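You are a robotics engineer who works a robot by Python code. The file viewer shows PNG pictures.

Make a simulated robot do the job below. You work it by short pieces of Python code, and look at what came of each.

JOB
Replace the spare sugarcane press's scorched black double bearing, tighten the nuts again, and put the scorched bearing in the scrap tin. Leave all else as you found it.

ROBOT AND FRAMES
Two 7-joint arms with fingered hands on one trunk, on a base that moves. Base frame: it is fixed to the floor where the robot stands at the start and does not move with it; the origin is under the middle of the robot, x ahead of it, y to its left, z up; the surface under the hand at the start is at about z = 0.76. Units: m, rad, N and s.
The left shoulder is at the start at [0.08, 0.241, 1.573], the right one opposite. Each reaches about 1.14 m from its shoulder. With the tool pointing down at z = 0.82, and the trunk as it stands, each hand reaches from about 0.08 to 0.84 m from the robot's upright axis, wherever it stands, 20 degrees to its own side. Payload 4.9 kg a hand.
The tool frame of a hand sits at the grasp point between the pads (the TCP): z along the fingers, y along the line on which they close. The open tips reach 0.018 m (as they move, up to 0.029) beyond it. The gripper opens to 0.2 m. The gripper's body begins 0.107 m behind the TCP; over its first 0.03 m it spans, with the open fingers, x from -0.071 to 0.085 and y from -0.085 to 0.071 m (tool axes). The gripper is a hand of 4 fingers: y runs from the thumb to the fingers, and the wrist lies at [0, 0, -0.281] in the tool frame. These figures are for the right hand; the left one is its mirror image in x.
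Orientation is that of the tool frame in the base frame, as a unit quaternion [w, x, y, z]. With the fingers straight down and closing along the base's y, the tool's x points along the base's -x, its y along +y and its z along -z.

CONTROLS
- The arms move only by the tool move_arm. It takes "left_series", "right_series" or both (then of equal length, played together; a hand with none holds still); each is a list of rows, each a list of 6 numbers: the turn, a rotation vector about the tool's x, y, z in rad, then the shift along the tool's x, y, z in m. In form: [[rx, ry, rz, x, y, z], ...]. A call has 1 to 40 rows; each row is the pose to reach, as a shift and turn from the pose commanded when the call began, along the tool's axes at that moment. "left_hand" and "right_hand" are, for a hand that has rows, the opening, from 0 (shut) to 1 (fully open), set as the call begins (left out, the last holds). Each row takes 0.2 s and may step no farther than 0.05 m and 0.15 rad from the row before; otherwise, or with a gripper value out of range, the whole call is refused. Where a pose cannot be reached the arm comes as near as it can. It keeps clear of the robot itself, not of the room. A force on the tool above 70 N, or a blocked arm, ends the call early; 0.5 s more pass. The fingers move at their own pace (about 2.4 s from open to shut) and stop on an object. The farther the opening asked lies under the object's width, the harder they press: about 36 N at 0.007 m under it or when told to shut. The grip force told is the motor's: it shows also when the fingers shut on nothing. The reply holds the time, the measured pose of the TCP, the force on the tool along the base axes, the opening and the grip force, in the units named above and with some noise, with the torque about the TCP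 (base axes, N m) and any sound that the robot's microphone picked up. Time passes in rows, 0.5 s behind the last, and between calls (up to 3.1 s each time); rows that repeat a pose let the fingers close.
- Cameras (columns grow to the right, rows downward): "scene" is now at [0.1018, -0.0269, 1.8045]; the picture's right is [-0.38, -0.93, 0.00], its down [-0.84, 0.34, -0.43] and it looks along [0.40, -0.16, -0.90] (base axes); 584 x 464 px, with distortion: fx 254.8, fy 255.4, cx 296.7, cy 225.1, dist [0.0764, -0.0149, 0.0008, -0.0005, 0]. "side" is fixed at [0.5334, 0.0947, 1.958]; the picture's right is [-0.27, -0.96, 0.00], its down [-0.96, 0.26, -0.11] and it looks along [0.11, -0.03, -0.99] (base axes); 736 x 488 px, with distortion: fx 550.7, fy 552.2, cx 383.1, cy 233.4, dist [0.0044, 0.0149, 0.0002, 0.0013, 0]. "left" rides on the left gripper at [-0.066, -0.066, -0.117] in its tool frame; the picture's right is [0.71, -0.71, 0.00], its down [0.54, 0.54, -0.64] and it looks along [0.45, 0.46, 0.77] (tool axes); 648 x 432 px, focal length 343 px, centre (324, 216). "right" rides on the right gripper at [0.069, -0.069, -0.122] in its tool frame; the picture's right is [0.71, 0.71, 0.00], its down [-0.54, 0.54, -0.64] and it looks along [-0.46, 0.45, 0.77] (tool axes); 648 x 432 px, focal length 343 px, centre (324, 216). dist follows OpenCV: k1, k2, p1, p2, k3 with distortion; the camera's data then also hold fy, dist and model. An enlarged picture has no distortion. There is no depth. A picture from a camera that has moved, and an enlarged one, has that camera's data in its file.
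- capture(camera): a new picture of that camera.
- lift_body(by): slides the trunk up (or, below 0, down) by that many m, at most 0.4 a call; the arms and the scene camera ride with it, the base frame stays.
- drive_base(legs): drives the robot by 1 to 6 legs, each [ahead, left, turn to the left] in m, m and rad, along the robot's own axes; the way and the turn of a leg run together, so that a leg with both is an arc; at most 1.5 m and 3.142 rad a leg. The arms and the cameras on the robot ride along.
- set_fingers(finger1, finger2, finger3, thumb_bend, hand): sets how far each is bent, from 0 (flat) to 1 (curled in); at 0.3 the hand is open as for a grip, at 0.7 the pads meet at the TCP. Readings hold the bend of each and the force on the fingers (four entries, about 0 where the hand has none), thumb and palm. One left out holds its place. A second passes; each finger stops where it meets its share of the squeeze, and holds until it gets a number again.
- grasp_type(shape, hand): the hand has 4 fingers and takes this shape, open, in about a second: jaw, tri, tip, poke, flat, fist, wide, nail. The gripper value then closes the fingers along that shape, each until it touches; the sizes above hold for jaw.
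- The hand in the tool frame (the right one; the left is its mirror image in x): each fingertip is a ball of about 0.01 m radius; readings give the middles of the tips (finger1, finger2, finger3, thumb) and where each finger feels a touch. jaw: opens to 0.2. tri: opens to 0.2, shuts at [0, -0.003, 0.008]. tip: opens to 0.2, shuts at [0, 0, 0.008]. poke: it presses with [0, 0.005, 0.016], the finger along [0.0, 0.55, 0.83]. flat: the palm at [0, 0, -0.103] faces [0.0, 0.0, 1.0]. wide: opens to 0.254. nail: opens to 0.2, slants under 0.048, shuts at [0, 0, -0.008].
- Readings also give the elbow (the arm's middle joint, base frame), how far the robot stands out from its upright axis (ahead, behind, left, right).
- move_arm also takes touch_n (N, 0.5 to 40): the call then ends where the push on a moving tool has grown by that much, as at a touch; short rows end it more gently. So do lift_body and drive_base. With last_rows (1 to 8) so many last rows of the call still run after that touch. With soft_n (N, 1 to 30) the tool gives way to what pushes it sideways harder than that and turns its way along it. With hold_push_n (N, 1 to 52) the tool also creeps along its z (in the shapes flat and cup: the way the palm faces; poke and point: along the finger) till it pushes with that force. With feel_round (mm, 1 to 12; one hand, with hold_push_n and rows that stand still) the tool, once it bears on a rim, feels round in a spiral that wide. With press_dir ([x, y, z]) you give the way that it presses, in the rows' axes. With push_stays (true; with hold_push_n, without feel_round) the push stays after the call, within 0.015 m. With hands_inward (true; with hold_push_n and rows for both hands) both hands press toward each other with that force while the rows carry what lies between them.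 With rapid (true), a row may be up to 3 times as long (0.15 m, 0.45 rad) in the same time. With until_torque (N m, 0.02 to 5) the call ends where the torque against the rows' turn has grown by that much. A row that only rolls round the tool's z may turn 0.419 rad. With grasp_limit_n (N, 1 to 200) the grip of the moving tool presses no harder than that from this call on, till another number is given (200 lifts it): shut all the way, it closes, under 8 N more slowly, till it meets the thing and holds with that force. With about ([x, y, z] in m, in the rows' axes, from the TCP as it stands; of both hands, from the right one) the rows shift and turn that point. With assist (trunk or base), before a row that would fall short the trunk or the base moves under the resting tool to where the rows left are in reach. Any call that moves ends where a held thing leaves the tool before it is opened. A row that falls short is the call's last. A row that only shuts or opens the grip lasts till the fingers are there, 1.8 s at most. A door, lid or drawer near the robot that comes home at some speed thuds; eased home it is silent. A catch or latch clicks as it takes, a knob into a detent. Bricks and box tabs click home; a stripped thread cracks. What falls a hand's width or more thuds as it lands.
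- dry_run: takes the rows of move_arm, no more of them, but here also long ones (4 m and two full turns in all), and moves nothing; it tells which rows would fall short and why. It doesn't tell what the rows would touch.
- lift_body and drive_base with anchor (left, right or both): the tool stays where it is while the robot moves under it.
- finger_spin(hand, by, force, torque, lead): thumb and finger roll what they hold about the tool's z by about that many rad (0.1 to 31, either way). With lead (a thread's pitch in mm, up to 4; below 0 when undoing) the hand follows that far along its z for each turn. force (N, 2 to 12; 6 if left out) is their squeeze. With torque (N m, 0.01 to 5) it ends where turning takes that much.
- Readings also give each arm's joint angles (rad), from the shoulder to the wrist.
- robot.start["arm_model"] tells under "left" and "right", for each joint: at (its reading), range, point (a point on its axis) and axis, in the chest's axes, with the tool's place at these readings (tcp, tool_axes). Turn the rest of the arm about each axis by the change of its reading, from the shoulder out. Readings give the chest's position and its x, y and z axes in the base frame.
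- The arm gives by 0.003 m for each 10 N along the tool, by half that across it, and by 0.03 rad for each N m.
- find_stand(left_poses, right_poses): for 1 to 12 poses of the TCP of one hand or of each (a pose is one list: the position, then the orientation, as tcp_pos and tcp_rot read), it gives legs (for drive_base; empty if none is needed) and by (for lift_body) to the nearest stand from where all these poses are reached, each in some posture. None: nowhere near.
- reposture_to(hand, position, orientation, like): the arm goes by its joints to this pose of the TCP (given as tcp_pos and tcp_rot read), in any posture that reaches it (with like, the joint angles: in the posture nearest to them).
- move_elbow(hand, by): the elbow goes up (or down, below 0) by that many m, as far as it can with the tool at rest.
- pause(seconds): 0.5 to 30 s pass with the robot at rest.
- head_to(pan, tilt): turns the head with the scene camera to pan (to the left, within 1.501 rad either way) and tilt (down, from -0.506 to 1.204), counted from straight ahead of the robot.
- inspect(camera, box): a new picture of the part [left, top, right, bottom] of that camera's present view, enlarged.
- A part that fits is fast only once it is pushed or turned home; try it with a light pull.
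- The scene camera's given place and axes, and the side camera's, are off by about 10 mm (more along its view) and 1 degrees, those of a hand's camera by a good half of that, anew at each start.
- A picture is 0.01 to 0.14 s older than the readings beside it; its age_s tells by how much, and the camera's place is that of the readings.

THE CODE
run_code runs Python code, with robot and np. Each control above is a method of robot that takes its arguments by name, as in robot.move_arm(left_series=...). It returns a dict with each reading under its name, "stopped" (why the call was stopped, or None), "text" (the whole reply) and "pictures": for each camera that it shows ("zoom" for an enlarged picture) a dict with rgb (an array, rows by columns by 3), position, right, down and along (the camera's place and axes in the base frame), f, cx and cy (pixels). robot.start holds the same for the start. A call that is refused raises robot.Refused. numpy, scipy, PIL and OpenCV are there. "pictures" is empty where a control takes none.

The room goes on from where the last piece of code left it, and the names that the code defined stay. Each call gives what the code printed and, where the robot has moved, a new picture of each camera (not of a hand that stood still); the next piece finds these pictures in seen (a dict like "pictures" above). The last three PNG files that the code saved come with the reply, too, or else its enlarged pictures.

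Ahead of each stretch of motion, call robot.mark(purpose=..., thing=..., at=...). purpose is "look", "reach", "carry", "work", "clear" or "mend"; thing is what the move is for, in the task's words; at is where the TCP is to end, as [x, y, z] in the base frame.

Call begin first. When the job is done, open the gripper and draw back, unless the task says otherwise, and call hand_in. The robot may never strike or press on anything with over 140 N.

Request:
begin()

```text
The code runs in /workdir/runs/start0.
t: 0.0
left_tcp_pos: [0.7045, 0.3112, 1.052]
left_tcp_rot: [0.0, 0.0, 1.0, -0.001]
left_force: [-0.2, -0.2, 0.2]
left_ft_torque: [-0.02, 0.0, 0.04]
left_width: 0.2
left_grasp_force: 0.1
left_shape: jaw
left_bend: [0.3, 0.3, 0.3, 0.3]
left_finger forces: [0.0, 0.1, 0.0, 0.1, 0.0, 0.0]
left_fingertips: [[-0.1087, -0.0004, 0.0079], [0.0004, 0.1096, 0.0087], [0.1098, -0.0002, 0.0079], [0.0, -0.1097, 0.0076]]
left_joint angles: [-0.175, 0.483, 0.401, 1.576, -0.202, -2.014, 1.297]
left_elbow: [0.3214, 0.2145, 1.1953]
right_tcp_pos: [0.6992, -0.2728, 1.114]
right_tcp_rot: [0.0, 0.0, 1.0, 0.0]
right_force: [0.5, -0.1, 0.5]
right_ft_torque: [0.0, 0.02, 0.0]
right_width: 0.2001
right_grasp_force: 0.1
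right_shape: jaw
right_bend: [0.3, 0.3, 0.3, 0.3]
right_finger forces: [0.0, 0.0, 0.0, 0.0, 0.0, 0.0]
right_fingertips: [[0.1098, 0.0005, 0.0082], [0.0, 0.1088, 0.0079], [-0.1087, -0.0004, 0.0078], [0.0008, -0.1101, 0.0083]]
right_joint angles: [0.721, 0.71, -0.988, 1.676, 0.648, -2.018, -1.117]
right_elbow: [0.3361, -0.4205, 1.2496]
trunk travel left (down, up): [-0.591, 0.249]
robot x, y, heading: [-0.0005, -0.0028, -0.002]
stands out: [0.825, 0.3, 0.432, 0.506]
chest position: [0.008, -0.0014, 1.5727]
chest axes: [[1.0, 0.0, -0.0047], [0.0, 1.0, 0.0005], [0.0047, -0.0005, 1.0]]
head pan, tilt: [-0.389, 1.121]
at 0 s; pictures: scene, right, left, side
```

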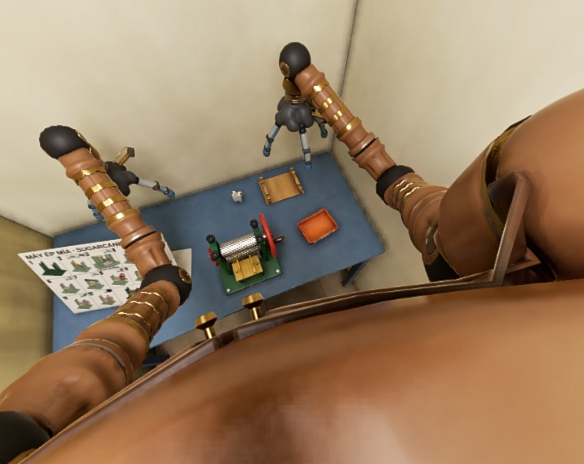

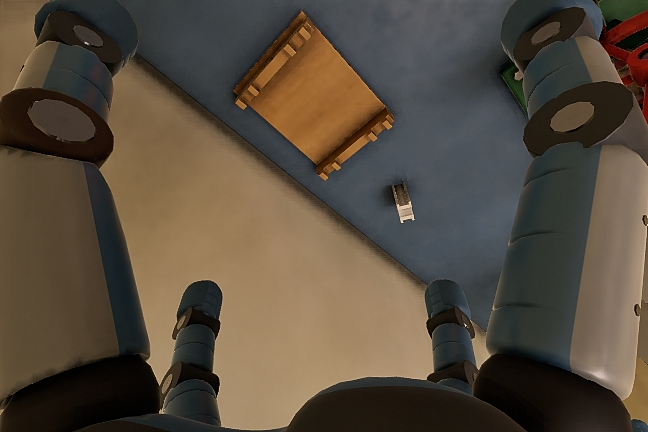

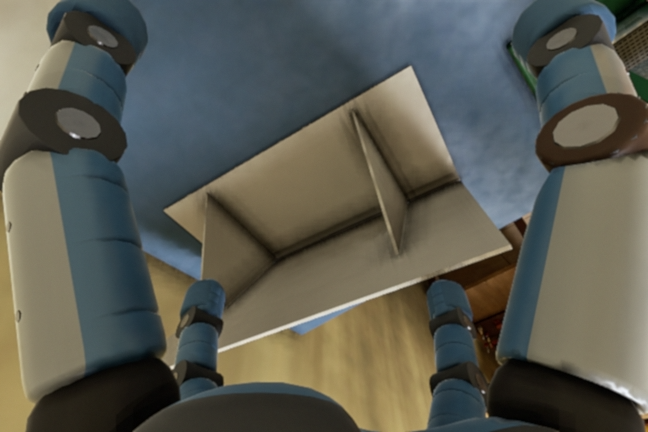

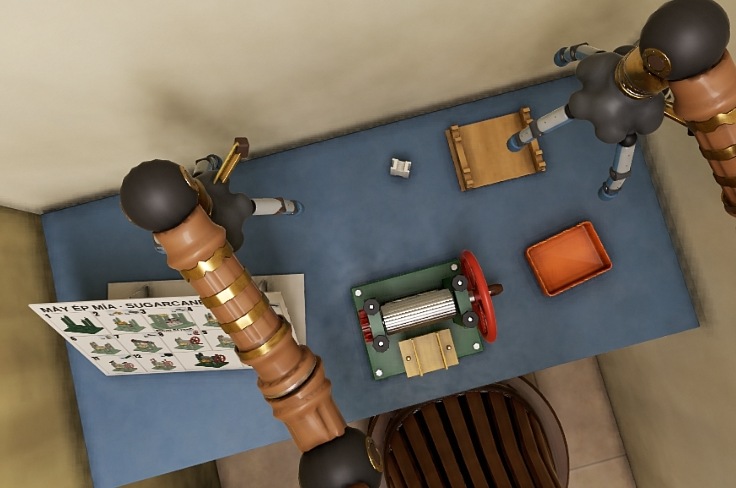

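```python
from PIL import Image
import os
def save(p,name):
    Image.fromarray(np.asarray(p['rgb']).astype(np.uint8)).save(name)
r=robot.inspect(camera='side',box=[335,235,515,385]); save(r['pictures']['zoom'],'a.png'); print({k:v for k,v in r['pictures']['zoom'].items() if k!='rgb'}, r['pictures']['zoom']['rgb'].shape)
r=robot.inspect(camera='scene',box=[195,200,295,300]); save(r['pictures']['zoom'],'b.png')
r=robot.inspect(camera='scene',box=[10,230,160,325]); save(r['pictures']['zoom'],'c.png')
print(robot.start.keys())
```

```text
{'position': array([0.5334, 0.0947, 1.958 ]), 'right': array([-0.266, -0.964,  0.   ]), 'down': array([-0.9581,  0.2643, -0.1105]), 'along': array([ 0.1065, -0.0294, -0.9939]), 'f': 1791.8, 'cx': 232.0, 'cy': -5.3, 'age_s': 0.067} (486, 736, 3)
dict_keys(['stopped', 'text', 't', 'left_tcp_pos', 'left_tcp_rot', 'left_force', 'left_ft_torque', 'left_width', 'left_grasp_force', 'left_shape', 'left_bend', 'left_finger forces', 'left_fingertips', 'left_joint angles', 'left_elbow', 'right_tcp_pos', 'right_tcp_rot', 'right_force', 'right_ft_torque', 'right_width', 'right_grasp_force', 'right_shape', 'right_bend', 'right_finger forces', 'right_fingertips', 'right_joint angles', 'right_elbow', 'trunk travel left (down, up)', 'robot x, y, heading', 'stands out', 'chest position', 'chest axes', 'head pan, tilt', 'pictures', 'arm_model'])
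at 0 s; pictures: a.png, b.png, c.png
```

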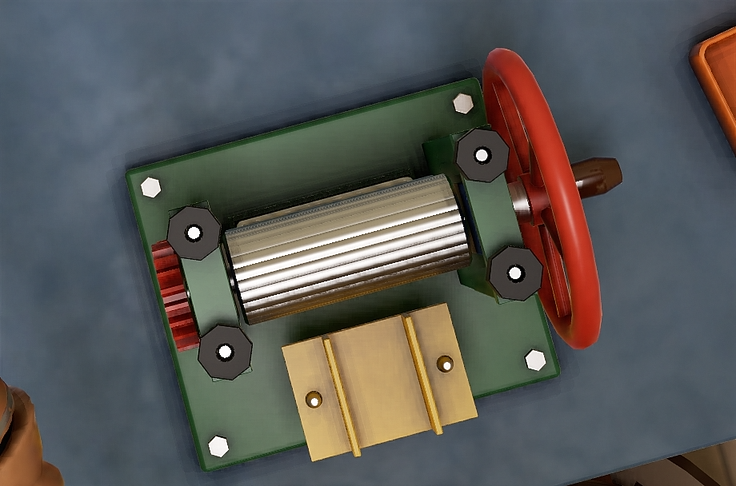

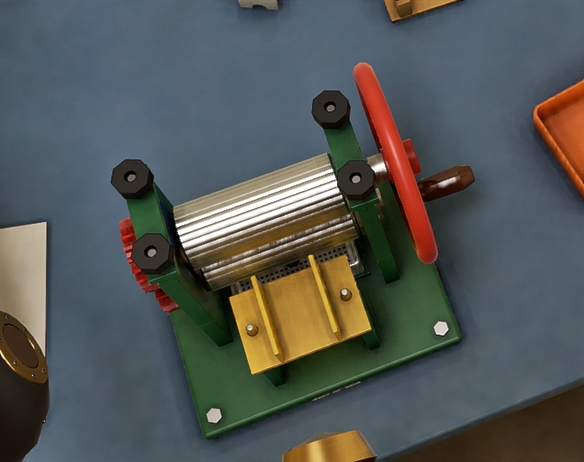

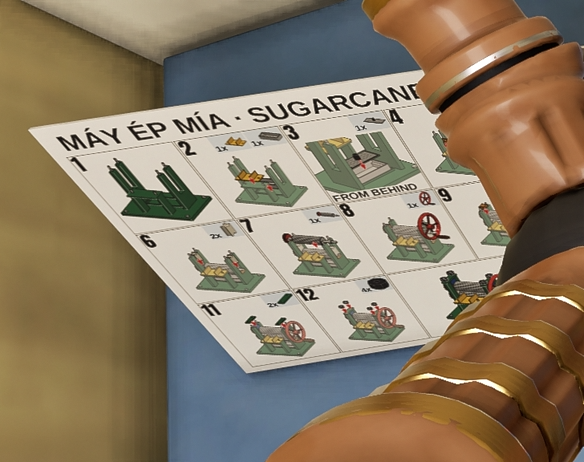

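```python
def zoom(cam,box,name=None):
    r=robot.inspect(camera=cam,box=box); p=r['pictures']['zoom']
    if name: save(p,name)
    return p
zoom('scene',[25,255,85,305],'a.png')
zoom('scene',[75,245,135,295],'b.png')
zoom('scene',[55,280,125,320],'c.png')
```

```text
at 0 s; pictures: a.png, b.png, c.png
```

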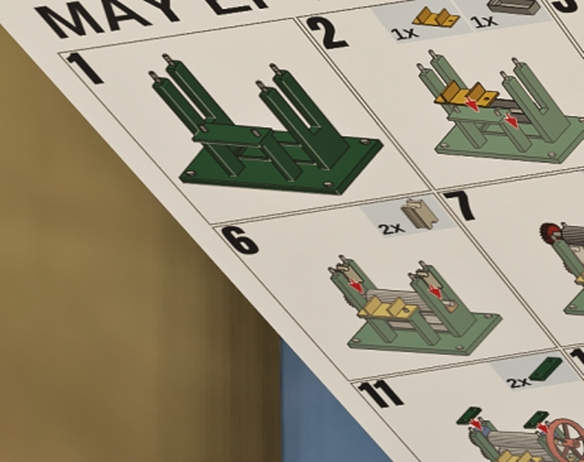

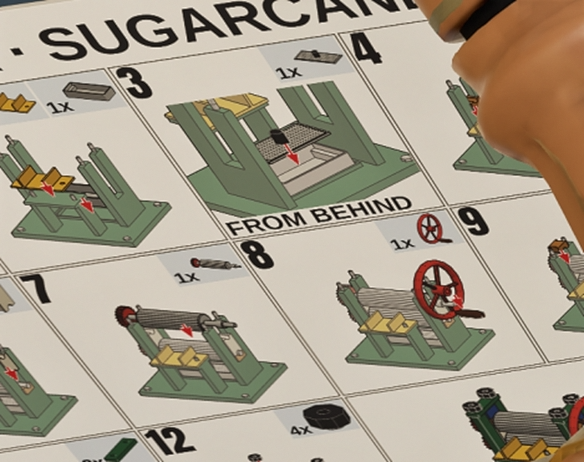

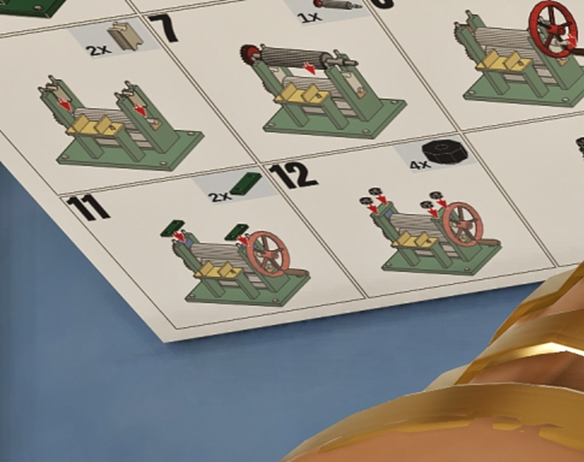

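```python
zoom('side',[40,290,170,380],'a.png')
zoom('side',[140,290,270,380],'b.png')
zoom('side',[375,100,555,220],'c.png')
```

```text
at 0 s; pictures: a.png, b.png, c.png
```

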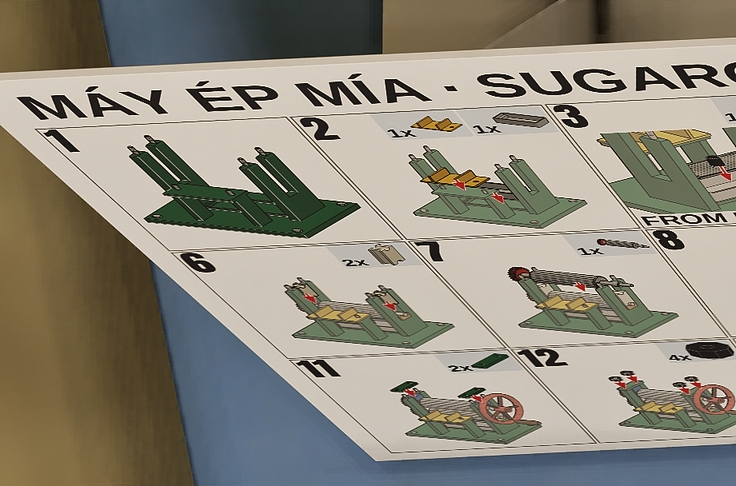

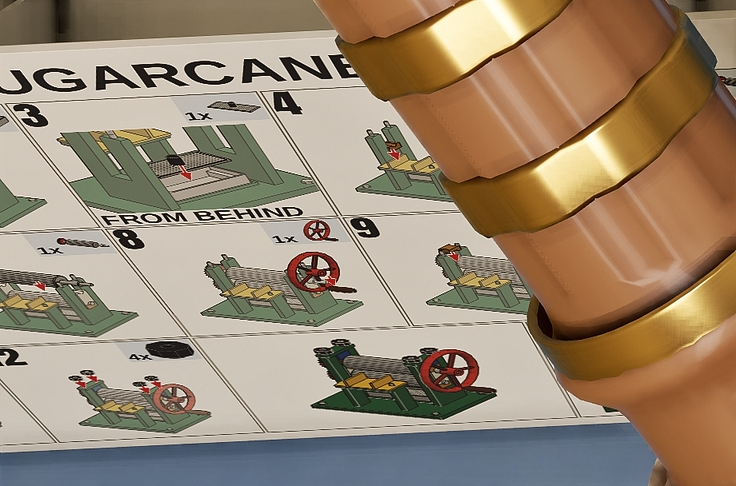

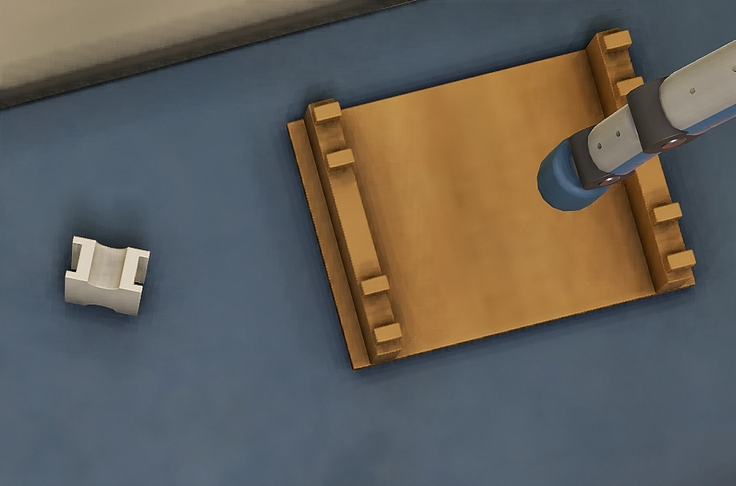

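```python
zoom('scene',[200,225,250,275],'a.png')
zoom('scene',[235,207,290,262],'b.png')
zoom('right',[370,170,440,230],'c.png')
```

```text
at 0 s; pictures: a.png, b.png, c.png
```

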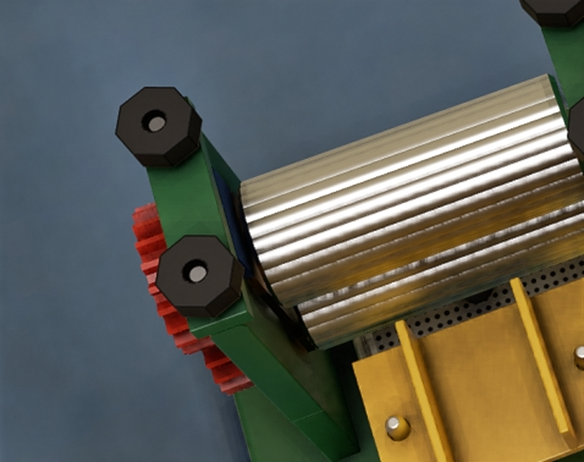

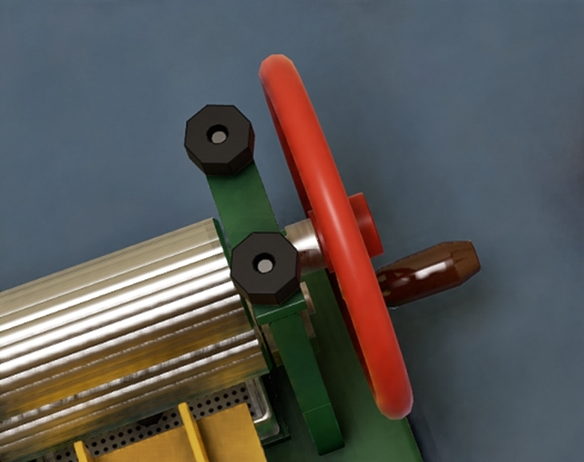

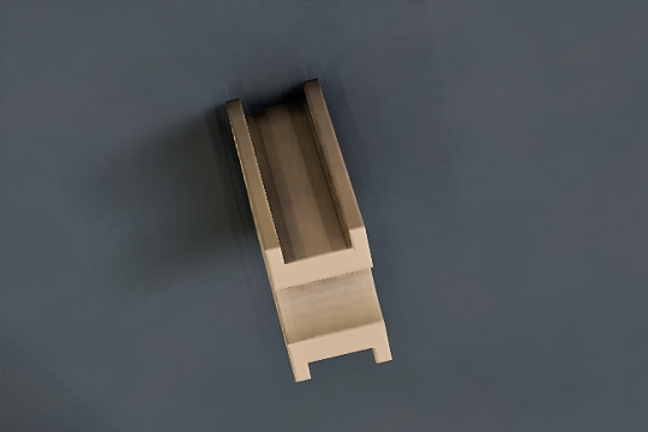

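```python
import cv2
from scipy.spatial.transform import Rotation as Rot
np.set_printoptions(precision=4,suppress=True,linewidth=150)
def ray(p,u,v):
    if 'dist' in p and p['dist'] is not None:
        K=np.array([[p['f'],0,p['cx']],[0,p.get('fy',p['f']),p['cy']],[0,0,1]])
        x,y=cv2.undistortPoints(np.array([[[u,v]]],float),K,np.array(p['dist'],float))[0,0]
    else:
        x=(u-p['cx'])/p['f']; y=(v-p['cy'])/p['f']
    d=np.array(p['along'])+x*np.array(p['right'])+y*np.array(p['down'])
    return np.array(p['position'],float),d/np.linalg.norm(d)
def atz(p,u,v,z):
    o,d=ray(p,u,v); return o+d*(z-o[2])/d[2]
def tri(*obs):
    A=np.zeros((3,3));b=np.zeros(3);R=[]
    for p,u,v in obs:
        o,d=ray(p,u,v);M=np.eye(3)-np.outer(d,d);A+=M;b+=M@o;R.append((o,M))
    X=np.linalg.solve(A,b)
    return X,[round(float(np.linalg.norm(M@(X-o))),4) for o,M in R]
def proj(p,X):
    d=np.array(X)-p['position'];z=d@p['along']
    return np.array([p['cx']+p['f']*(d@p['right'])/z,p['cy']+p['f']*(d@p['down'])/z])
S0=zoom('side',[335,235,515,385]); C0=zoom('scene',[195,200,295,300])
pts={'nutLF':((193.5,233),(132,177)),'nutLN':((225,352),(152,253)),'nutRF':((482,155),(330.5,108)),'nutRN':((515.5,273),(356,179.5)),
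'boltLN':((218,446),(214,415)),'boltRN':((535,360),(441,328)),'pinL':((314,402),(251,329)),'pinR':((446,366),(346,294))}
for k,(a,b) in pts.items(): print(k,tri((S0,*a),(C0,*b)))
for k,p in robot.start['pictures'].items(): print(k,{a:b for a,b in p.items() if a!='rgb'})
print(robot.start['arm_model'])
```

```text
nutLF (array([0.5198, 0.117 , 1.0027]), [0.0028, 0.0028])
nutLN (array([0.4559, 0.1175, 1.0058]), [0.0026, 0.0026])
nutRF (array([ 0.5178, -0.0379,  1.0052]), [0.0005, 0.0005])
nutRN (array([ 0.454 , -0.037 ,  1.0087]), [0.0006, 0.0006])
boltLN (array([0.3853, 0.1414, 0.8097]), [0.0036, 0.0036])
boltRN (array([ 0.3828, -0.0616,  0.8134]), [0.0003, 0.0003])
pinL (array([0.4077, 0.0787, 0.9153]), [0.0023, 0.0023])
pinR (array([0.4067, 0.0015, 0.9155]), [0.0012, 0.0012])
scene {'position': array([ 0.1018, -0.0269,  1.8045]), 'right': array([-0.3795, -0.9252,  0.0013]), 'down': array([-0.8351,  0.3419, -0.4309]), 'along': array([ 0.3983, -0.1646, -0.9024]), 'f': 254.8, 'cx': 296.7, 'cy': 225.1, 'fy': 255.4, 'dist': array([ 0.0764, -0.0149,  0.0008, -0.0005,  0.    ]), 'model': 'radial', 'age_s': 0.039}
right {'position': array([ 0.6293, -0.3412,  1.2357]), 'right': array([-0.7058,  0.7084,  0.001 ]), 'down': array([0.543 , 0.5401, 0.6429]), 'along': array([ 0.455 ,  0.4544, -0.7659]), 'f': 342.8, 'cx': 324.0, 'cy': 216.0, 'age_s': 0.045}
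left {'position': array([0.7687, 0.246 , 1.1697]), 'right': array([-0.7071, -0.7071,  0.0018]), 'down': array([-0.5401,  0.5418,  0.6441]), 'along': array([-0.4564,  0.4544, -0.7649]), 'f': 342.8, 'cx': 324.0, 'cy': 216.0, 'age_s': 0.028}
side {'position': array([0.5334, 0.0947, 1.958 ]), 'right': array([-0.266, -0.964,  0.   ]), 'down': array([-0.9581,  0.2643, -0.1105]), 'along': array([ 0.1065, -0.0294, -0.9939]), 'f': 550.7, 'cx': 383.1, 'cy': 233.4, 'fy': 552.2, 'dist': array([0.0044, 0.0149, 0.0002, 0.0013, 0.    ]), 'model': 'radial', 'age_s': 0.067}
{'left': {'at': [-0.17471, 0.48311, 0.4016, 1.57673, -0.20176, -2.01498, 1.29748], 'range': [[-1.8675, 1.8675], [-1.15192, 2.16421], [-2.56563, 2.56563], [0.03491, 2.56563], [-2.86234, 2.86234], [-2.00713, 2.00713], [-3.00197, 3.00197]], 'point': [[0.0721, 0.2419, 0.1107], [0.0726, 0.2418, 0.0004], [0.1345, 0.2309, -0.1181], [0.315, 0.2156, -0.3768], [0.4487, 0.2445, -0.3556], [0.6917, 0.313, -0.233], [0.6923, 0.313, -0.303]], 'axis': [[-0.0047, 0.0005, 1.0], [-0.1737, -0.9848, -0.0003], [-0.4616, 0.0812, 0.8833], [0.1801, -0.9665, 0.1829], [-0.8658, -0.244, -0.4368], [0.27, -0.9629, 0.0027], [-0.0083, 0.0005, 1.0]], 'slides': [False, False, False, False, False, False, False], 'tcp': [0.6941, 0.3129, -0.5137], 'tool_axes': [[-1.0, 0.0, -0.0083], [0.0, 1.0, -0.0005], [0.0083, -0.0005, -1.0]]}, 'right': {'at': [0.721, 0.70983, -0.98855, 1.67517, 0.64734, -2.0183, -1.11753], 'range': [[-1.8675, 1.8675], [-1.15192, 2.16421], [-2.56563, 2.56563], [0.03491, 2.56563], [-2.86234, 2.86234], [-2.00713, 2.00713], [-3.00197, 3.00197]], 'point': [[0.0721, -0.24, 0.1109], [0.0726, -0.2401, 0.0006], [0.1388, -0.2979, -0.1008], [0.3289, -0.4181, -0.3224], [0.4595, -0.3821, -0.294], [0.686, -0.2712, -0.1707], [0.6865, -0.2712, -0.2407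]], 'axis': [[0.0047, -0.0005, -1.0], [-0.6601, -0.7511, -0.0027], [0.4931, -0.4307, -0.7559], [0.1103, -0.8309, 0.5454], [0.8069, 0.3952, 0.439], [0.438, -0.899, 0.0044], [0.0083, -0.0009, -1.0]], 'slides': [False, False, False, False, False, False, False], 'tcp': [0.6883, -0.2714, -0.4514], 'tool_axes': [[-1.0, -0.0002, -0.0083], [-0.0002, 1.0, -0.0009], [0.0083, -0.0009, -1.0]]}}
at 0 s; pictures: 014_zoom.png, 015_zoom.png
```

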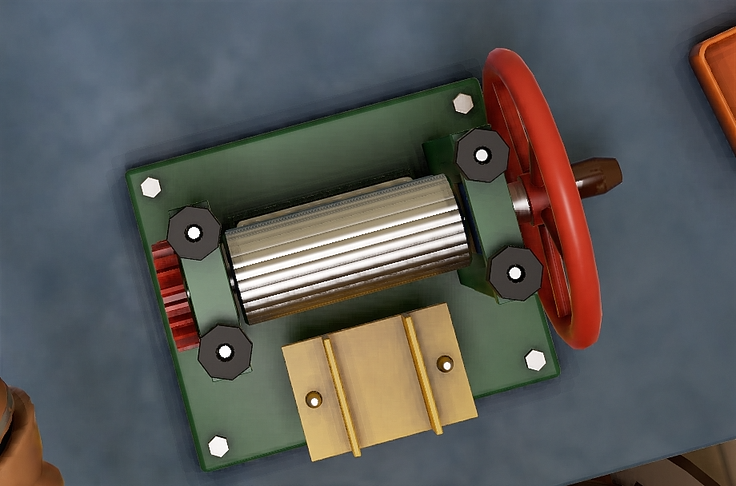

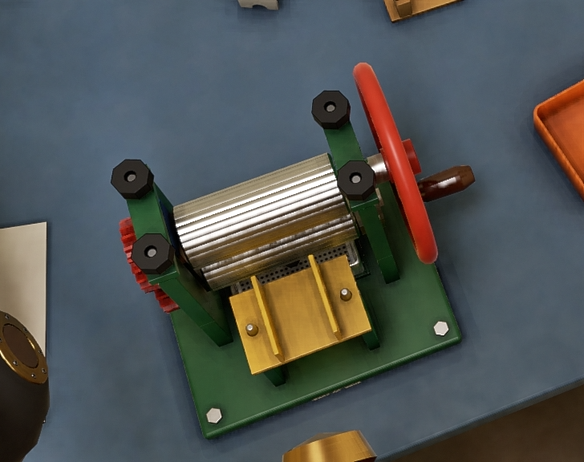

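```python
SD=robot.start['pictures']['side']; SC=robot.start['pictures']['scene']
for n,(u,v) in dict(tabFL=(42,213),tabFR=(590,72),tabNR=(700,325),tabN=(218,458),spare=(400,170),rackA=(445,130),rackB=(461,191),rackC=(546,170),rackD=(529,110),tinA=(527,250),tinB=(588,222),tinC=(611,265),tinD=(549,296),manFR=(304,274),manNR=(306,345),manFL=(108,283),baseFL=(351,289),baseFR=(461,260),baseNR=(483,351),baseNL=(374,380)).items():
    print(n,atz(SD,u,v,0.77))
def mosaic(cam,box,sc=6):
    # stitched undistorted enlargement
    p=zoom(cam,box); return p
def rectify(cam,box,quad,name,size=(900,640)):
    p=zoom(cam,box); full=robot.capture(camera=cam)['pictures'][cam]
    src=[]
    for u,v in quad:
        o,d=ray(full,u,v); src.append(proj(p,o+d))
    H=cv2.getPerspectiveTransform(np.float32(src),np.float32([[0,0],[size[0],0],[size[0],size[1]],[0,size[1]]]))
    im=cv2.warpPerspective(np.asarray(p['rgb']),H,size,flags=cv2.INTER_CUBIC); Image.fromarray(im).save(name)
rectify('side',[130,320,252,400],[(160,330),(201,328),(214,348),(174,350)],'a.png')
rectify('side',[130,320,252,400],[(174,350),(232,347),(243,367),(186,369)],'b.png',(1100,640))
rectify('side',[60,310,182,390],[(70,336),(160,331),(174,350),(92,355)],'c.png',(1400,560))
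```

```text
tabFL [0.9012 0.7633 0.77  ]
tabFR [ 0.887  -0.4827  0.77  ]
tabNR [ 0.2942 -0.536   0.77  ]
tabN [0.3014 0.5142 0.77  ]
spare [ 0.7856 -0.0134  0.77  ]
rackA [ 0.8459 -0.1337  0.77  ]
rackB [ 0.7051 -0.1295  0.77  ]
rackC [ 0.7003 -0.3222  0.77  ]
rackD [ 0.8398 -0.3261  0.77  ]
tinA [ 0.5433 -0.2305  0.77  ]
tinB [ 0.5664 -0.3758  0.77  ]
tinC [ 0.4646 -0.3948  0.77  ]
tinD [ 0.4367 -0.2469  0.77  ]
manFR [0.6215 0.2471 0.77  ]
manNR [0.4751 0.2806 0.77  ]
manFL [0.715  0.6578 0.77  ]
baseFL [0.5636 0.1578 0.77  ]
baseFR [ 0.5605 -0.0871  0.77  ]
baseNR [ 0.3635 -0.0779  0.77  ]
baseNL [0.367  0.1606 0.77  ]
at 0 s; pictures: a.png, b.png, c.png
```

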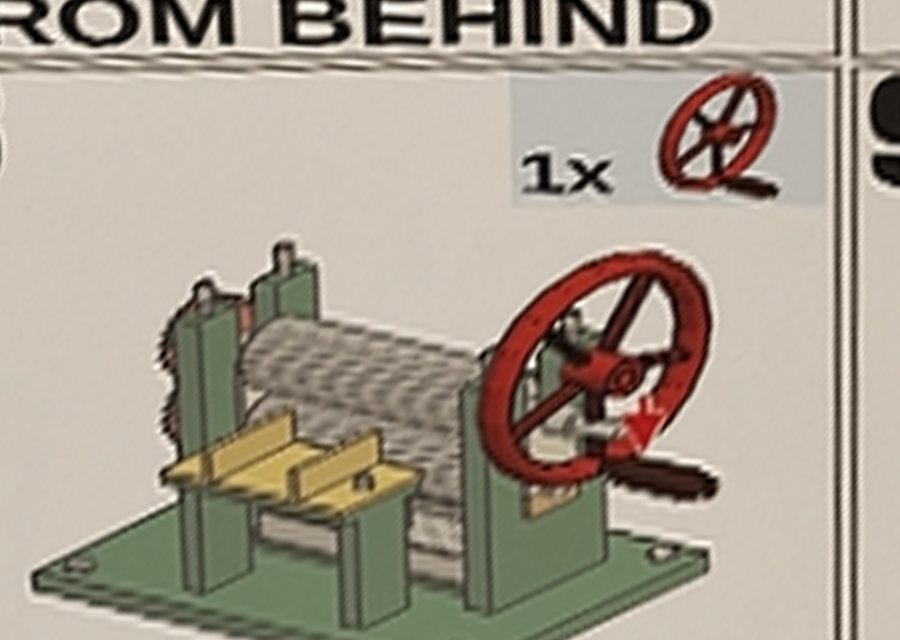

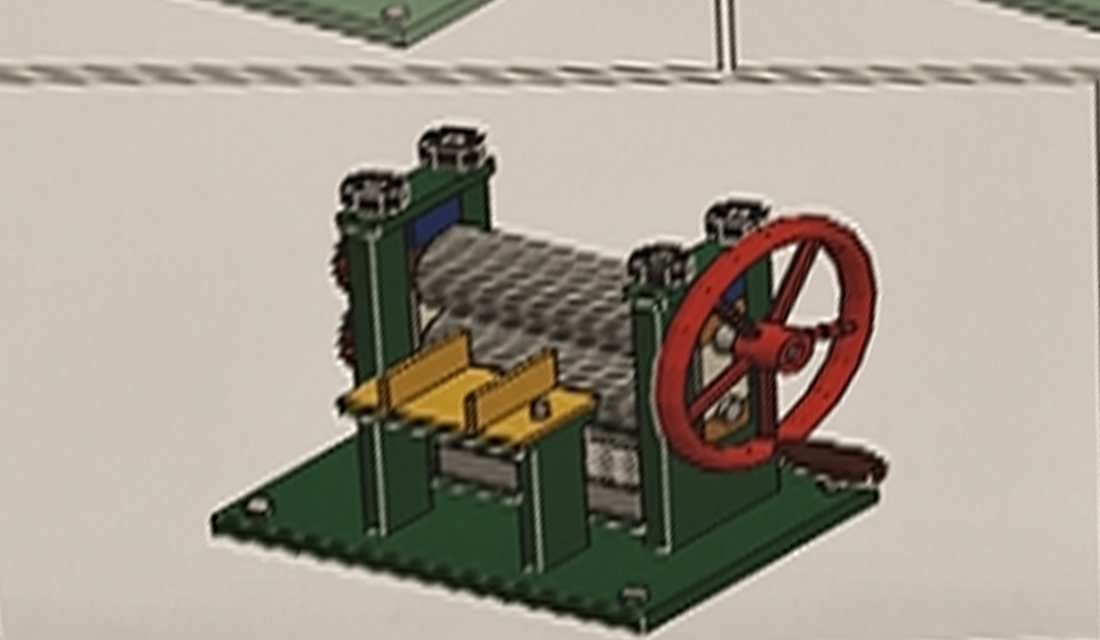

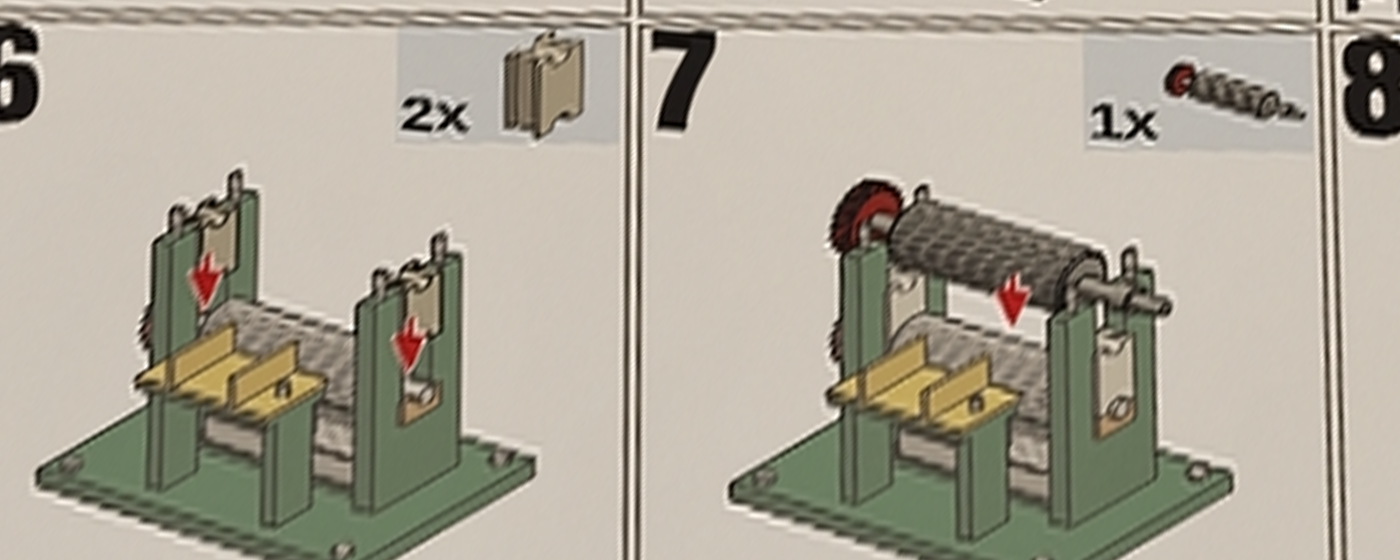

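```python
from scipy.spatial.transform import Slerp
from scipy.interpolate import PchipInterpolator
ST=dict(robot.start)
def upd(r):
    for k,v in r.items():
        if k not in('pictures','text'): ST[k]=v
    return r
def q2R(q): return Rot.from_quat([q[1],q[2],q[3],q[0]])
def pose(h): return np.array(ST[h+'_tcp_pos'],float),q2R(ST[h+'_tcp_rot'])
DOWN=Rot.from_matrix(np.diag([-1.,1,-1]))
def Y(deg): return Rot.from_euler('z',deg,degrees=True)*DOWN
def yaw_of(R):
    y=R.apply([0,1,0]); return np.degrees(np.arctan2(-y[0],y[1]))
def brief(r,hs=('left','right')):
    print('t',r.get('t'),'stopped:',r.get('stopped'))
    for h in hs:
        if h+'_tcp_pos' in r:
            R=q2R(r[h+'_tcp_rot'])
            print(' ',h,'p',np.array(r[h+'_tcp_pos']),'yaw %.1f'%yaw_of(R),'z',R.apply([0,0,1]).round(3),'F',r[h+'_force'],'T',r[h+'_ft_torque'],'w',r[h+'_width'],'g',r[h+'_grasp_force'],'ff',r.get(h+'_finger forces'))
    known=('t:','left_','right_','trunk','robot x','stands','chest','head')
    ex=[l for l in r['text'].split('\n') if l.strip() and not l.startswith(known)]
    if ex: print('  ',ex)
def path(h,wps,v=0.035,w=0.12,n=None,start=None,ease=True):
    """rows through waypoints [(pos,Rot|None)], smooth, from the measured pose"""
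    p0,R0=start if start else pose(h)
    P=[p0];Rs=[R0]
    for p,R in wps:
        P.append(np.array(p,float)); Rs.append(Rs[-1] if R is None else R)
    cost=[max(np.linalg.norm(P[i+1]-P[i])/v,(Rs[i].inv()*Rs[i+1]).magnitude()/w,1e-3) for i in range(len(P)-1)]
    s=np.r_[0,np.cumsum(cost)]
    f=PchipInterpolator(s,np.array(P)) if len(P)>2 else (lambda t:P[0]+(P[1]-P[0])*t/s[-1])
    sl=Slerp(s,Rot.concatenate(Rs))
    N=n or max(1,int(np.ceil(s[-1]+(1 if ease and s[-1]>1.5 else 0))))
    while True:
        if ease and N>2:
            wt=np.ones(N);wt[0]=0.55;wt[-1]=0.45
        else: wt=np.ones(N)
        ts=np.minimum(np.cumsum(wt)/wt.sum()*s[-1],s[-1])
        rows=[];ok=True;pp,Rp=p0,R0
        for t in ts:
            p=f(t);R=sl(t)
            if np.linalg.norm(p-pp)>0.049 or (Rp.inv()*R).magnitude()>0.148: ok=False
            rows.append(list(map(float,np.r_[(R0.inv()*R).as_rotvec(),R0.inv().apply(p-p0)])));pp,Rp=p,R
        if ok: return rows
        N+=1
def go(h,wps,open=None,v=0.04,w=0.135,n=None,hold=0,quiet=False,ease=True,**kw):
    rows=path(h,wps,v,w,n,ease=ease); rows+= [rows[-1]]*hold
    a={h+'_series':rows}
    if open is not None: a[h+'_hand']=float(open/0.2)
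    r=upd(robot.move_arm(**a,**kw))
    if not quiet: brief(r,(h,))
    return r
def dry(h,wps,v=0.045,w=0.14):
    r=robot.dry_run(**{h+'_series':path(h,wps,v,w)}); print(r['text']); return r
LOG=[]
def snap(cam,box=None,name=None):
    r=robot.inspect(camera=cam,box=box) if box else robot.capture(camera=cam)
    p=dict(r['pictures']['zoom' if box else cam]); p['cam']=cam
    if cam in('left','right'): p['tcp']=pose(cam); p['tips']=np.array(ST[cam+'_fingertips'])
    LOG.append(p); p['id']=len(LOG)-1
    if name: save(p,name)
    return p
L0=snap('left');R0_=snap('right')
dry('left',[((0.56,0.15,1.07),Y(0)),((0.52,0.117,1.03),Y(0)),((0.456,0.117,1.03),Y(0))])
robot.mark(purpose='reach',thing='far left nut',at=[0.52,0.117,0.985])
r=upd(robot.grasp_type(shape='tip',hand='left')); print(r['text'])
```

```text
every row is in reach
left fingertips at the last pose, as now bent (base frame): [[0.564, 0.118, 1.023], [0.454, 0.228, 1.023], [0.344, 0.118, 1.023], [0.454, 0.008, 1.023]]
t: 0.9
left_tcp_pos: [0.7047, 0.311, 1.0523]
left_tcp_rot: [0.0, 0.0, 1.0, 0.0]
left_force: [-0.1, 0.8, -0.3]
left_ft_torque: [0.0, -0.02, 0.0]
left_width: 0.2
left_grasp_force: 0.1
left_shape: tip
left_bend: [0.0, 0.3, 0.0, 0.3]
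left_finger forces: [0.0, 0.1, 0.0, 0.0, 0.0, 0.0]
left_fingertips: [[-0.1441, 0.0003, -0.0121], [0.0004, 0.1096, 0.0087], [0.1436, -0.0001, -0.0123], [0.0, -0.1097, 0.0076]]
left_joint angles: [-0.175, 0.485, 0.401, 1.576, -0.202, -2.016, 1.297]
left_elbow: [0.3214, 0.2145, 1.1953]
right_tcp_pos: [0.6989, -0.2729, 1.1138]
right_tcp_rot: [0.0, 0.0, 1.0, 0.0]
right_force: [-0.2, 0.3, 0.2]
right_ft_torque: [-0.01, 0.03, 0.0]
right_width: 0.2001
right_grasp_force: 0.0
right_shape: jaw
right_bend: [0.3, 0.3, 0.3, 0.3]
right_finger forces: [0.0, 0.1, 0.1, 0.0, 0.0, 0.0]
right_fingertips: [[0.1098, 0.0005, 0.0082], [0.0, 0.1088, 0.0079], [-0.1087, -0.0004, 0.0078], [0.0008, -0.1101, 0.0083]]
right_joint angles: [0.721, 0.71, -0.988, 1.676, 0.648, -2.019, -1.119]
right_elbow: [0.3361, -0.4205, 1.2496]
trunk travel left (down, up): [-0.591, 0.249]
robot x, y, heading: [-0.0005, -0.0028, -0.002]
stands out: [0.862, 0.3, 0.432, 0.506]
chest position: [0.0079, -0.0013, 1.5727]
chest axes: [[1.0, 0.0, -0.0047], [0.0, 1.0, 0.0005], [0.0047, -0.0005, 1.0]]
head pan, tilt: [-0.389, 1.121]
at 1 s; pictures: scene, side
```

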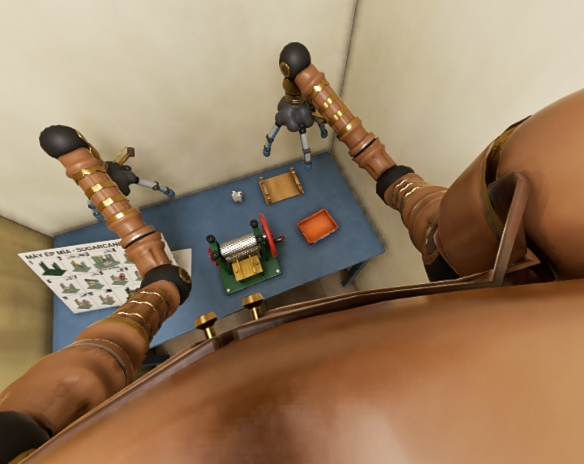

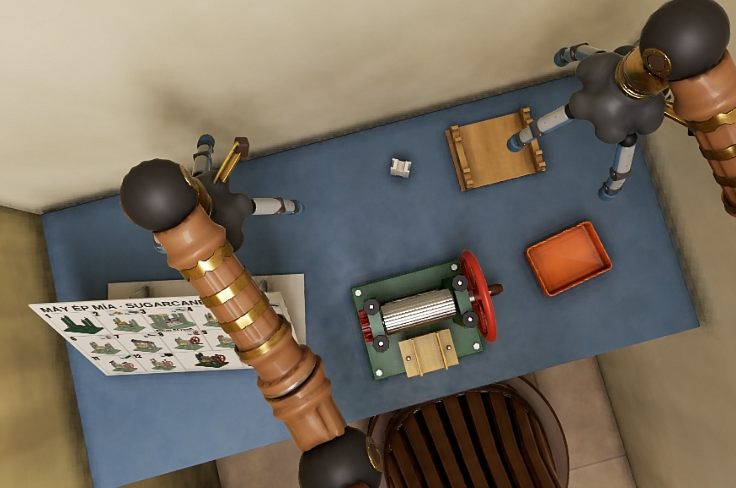

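```python
print('board TL',tri((SD,29,304),(SC,18,253)))
print('board BL',tri((SD,107,376),(SC,74,313)))
z=tri((SD,29,304),(SC,18,253))[0][2]
a=zoom('side',[230,260,330,360],'a.png')
b=zoom('scene',[130,220,210,300],'b.png')
print(atz(SD,281,291,z))
for zz in (0.88,0.9,0.92,0.94): print(zz,atz(S0,499,49,zz),atz(S0,584,349,zz),atz(S0,622,172,zz-0.07))
```

```text
board TL (array([0.6798, 0.6598, 1.0249]), [0.0103, 0.0103])
board BL (array([0.5288, 0.6801, 0.7891]), [0.0104, 0.0104])
[0.5853 0.259  1.0249]
0.88 [ 0.5743 -0.0837  0.88  ] [ 0.3899 -0.082   0.88  ] [ 0.4806 -0.1487  0.81  ]
0.9 [ 0.5735 -0.0804  0.9   ] [ 0.3926 -0.0787  0.9   ] [ 0.4815 -0.1445  0.83  ]
0.92 [ 0.5728 -0.0771  0.92  ] [ 0.3952 -0.0755  0.92  ] [ 0.4825 -0.1402  0.85  ]
0.94 [ 0.572  -0.0738  0.94  ] [ 0.3979 -0.0722  0.94  ] [ 0.4834 -0.136   0.87  ]
at 1 s; pictures: a.png, b.png
```

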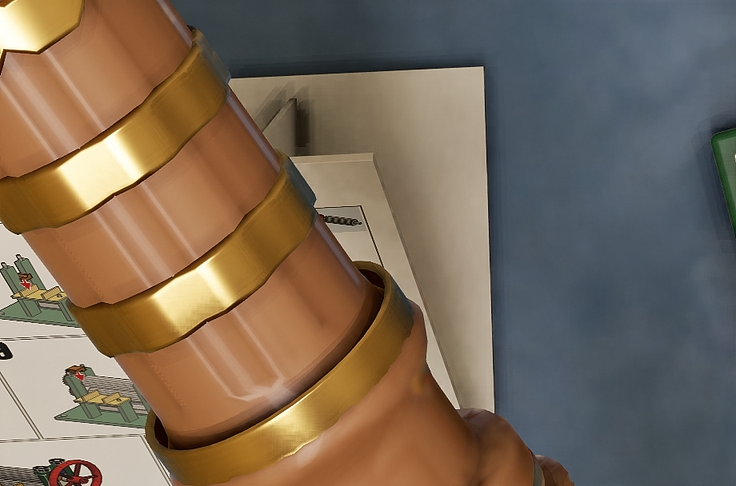

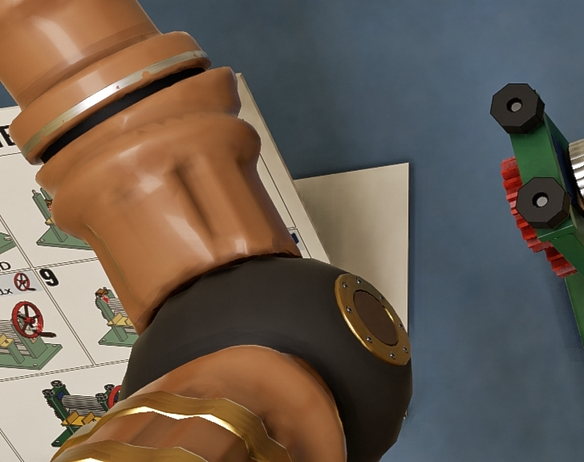

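```python
robot.mark(purpose='reach',thing='far left nut',at=[0.52,0.117,0.985])
r=go('left',[((0.67,0.19,1.062),Y(0)),((0.60,0.125,1.055),Y(0))],open=0.05,v=0.028)
L1=snap('left'); print(ST['left_fingertips'], ST['left_joint angles'],ST['left_elbow'])
```

```text
t 4.0 stopped: None
  left p [0.5977 0.1242 1.0559] yaw -0.0 z [ 0.  0. -1.] F [0.0, -0.2, -0.3] T [-0.02, 0.02, 0.01] w 0.0475 g 0.1 ff [0.1, 0.0, 0.0, 0.0, 0.0, 0.1]
   ["left joints allow a turn about the tool's z of: [4.189, -2.269]"]
[[-0.1406, -0.0001, -0.0088], [-0.0005, 0.015, -0.0016], [0.1412, -0.0004, -0.0093], [0.0006, -0.0233, 0.0012]] [-1.138, 0.517, 1.201, 1.883, -0.538, -2.019, 1.304] [0.2142, 0.0446, 1.1904]
at 4 s; pictures: scene, left, side
```

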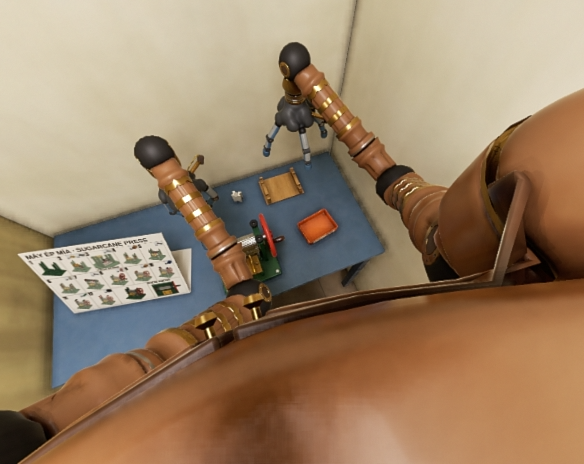

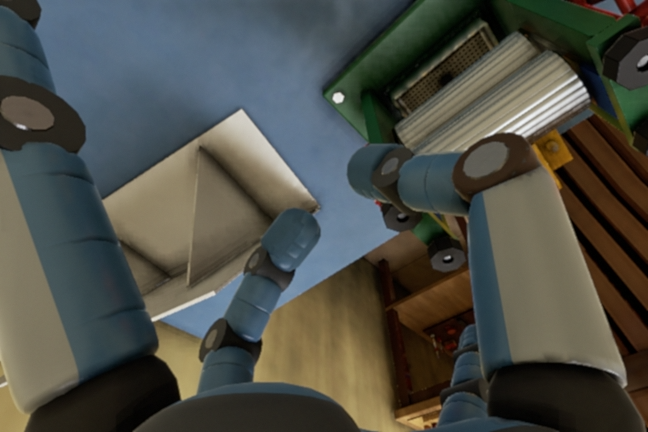

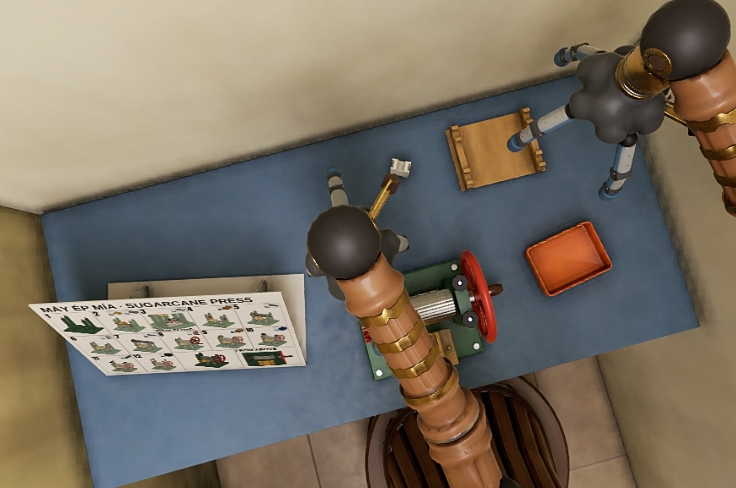

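```python
r=robot.capture(camera='left'); print(r['text']); print(r.keys())
zoom('side',[190,292,310,372],'a.png')
zoom('scene',[120,240,190,305],'b.png')
p=snap('left',[450,0,648,170],'c.png')
```

```text
taken
dict_keys(['stopped', 'text', 'taken', 'pictures'])
at 4 s; pictures: a.png, b.png, c.png
```

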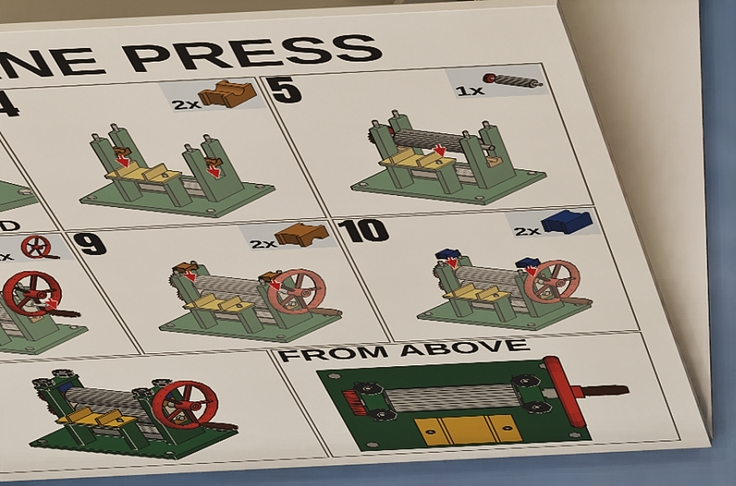

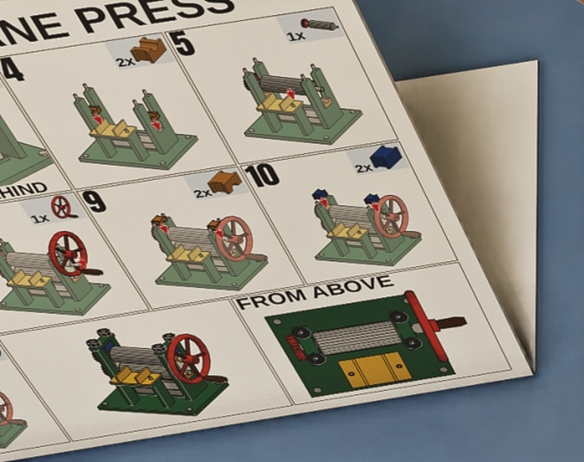

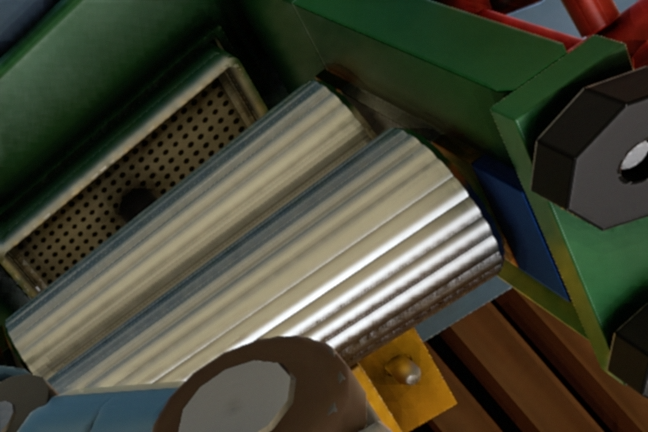

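```python
Za=snap('left',[230,120,480,287],'a.png')
Zb=snap('left',[300,0,648,232],'b.png')
Zc=snap('side',[215,295,295,345],'c.png')
for p in (Za,Zb): print(p['f'],p['cx'],p['cy'],p['position'])
```

```text
886.9 243.8 248.3 [0.6625 0.0591 1.1721]
638.4 44.7 402.2 [0.6625 0.0591 1.1721]
at 4 s; pictures: a.png, b.png, c.png
```

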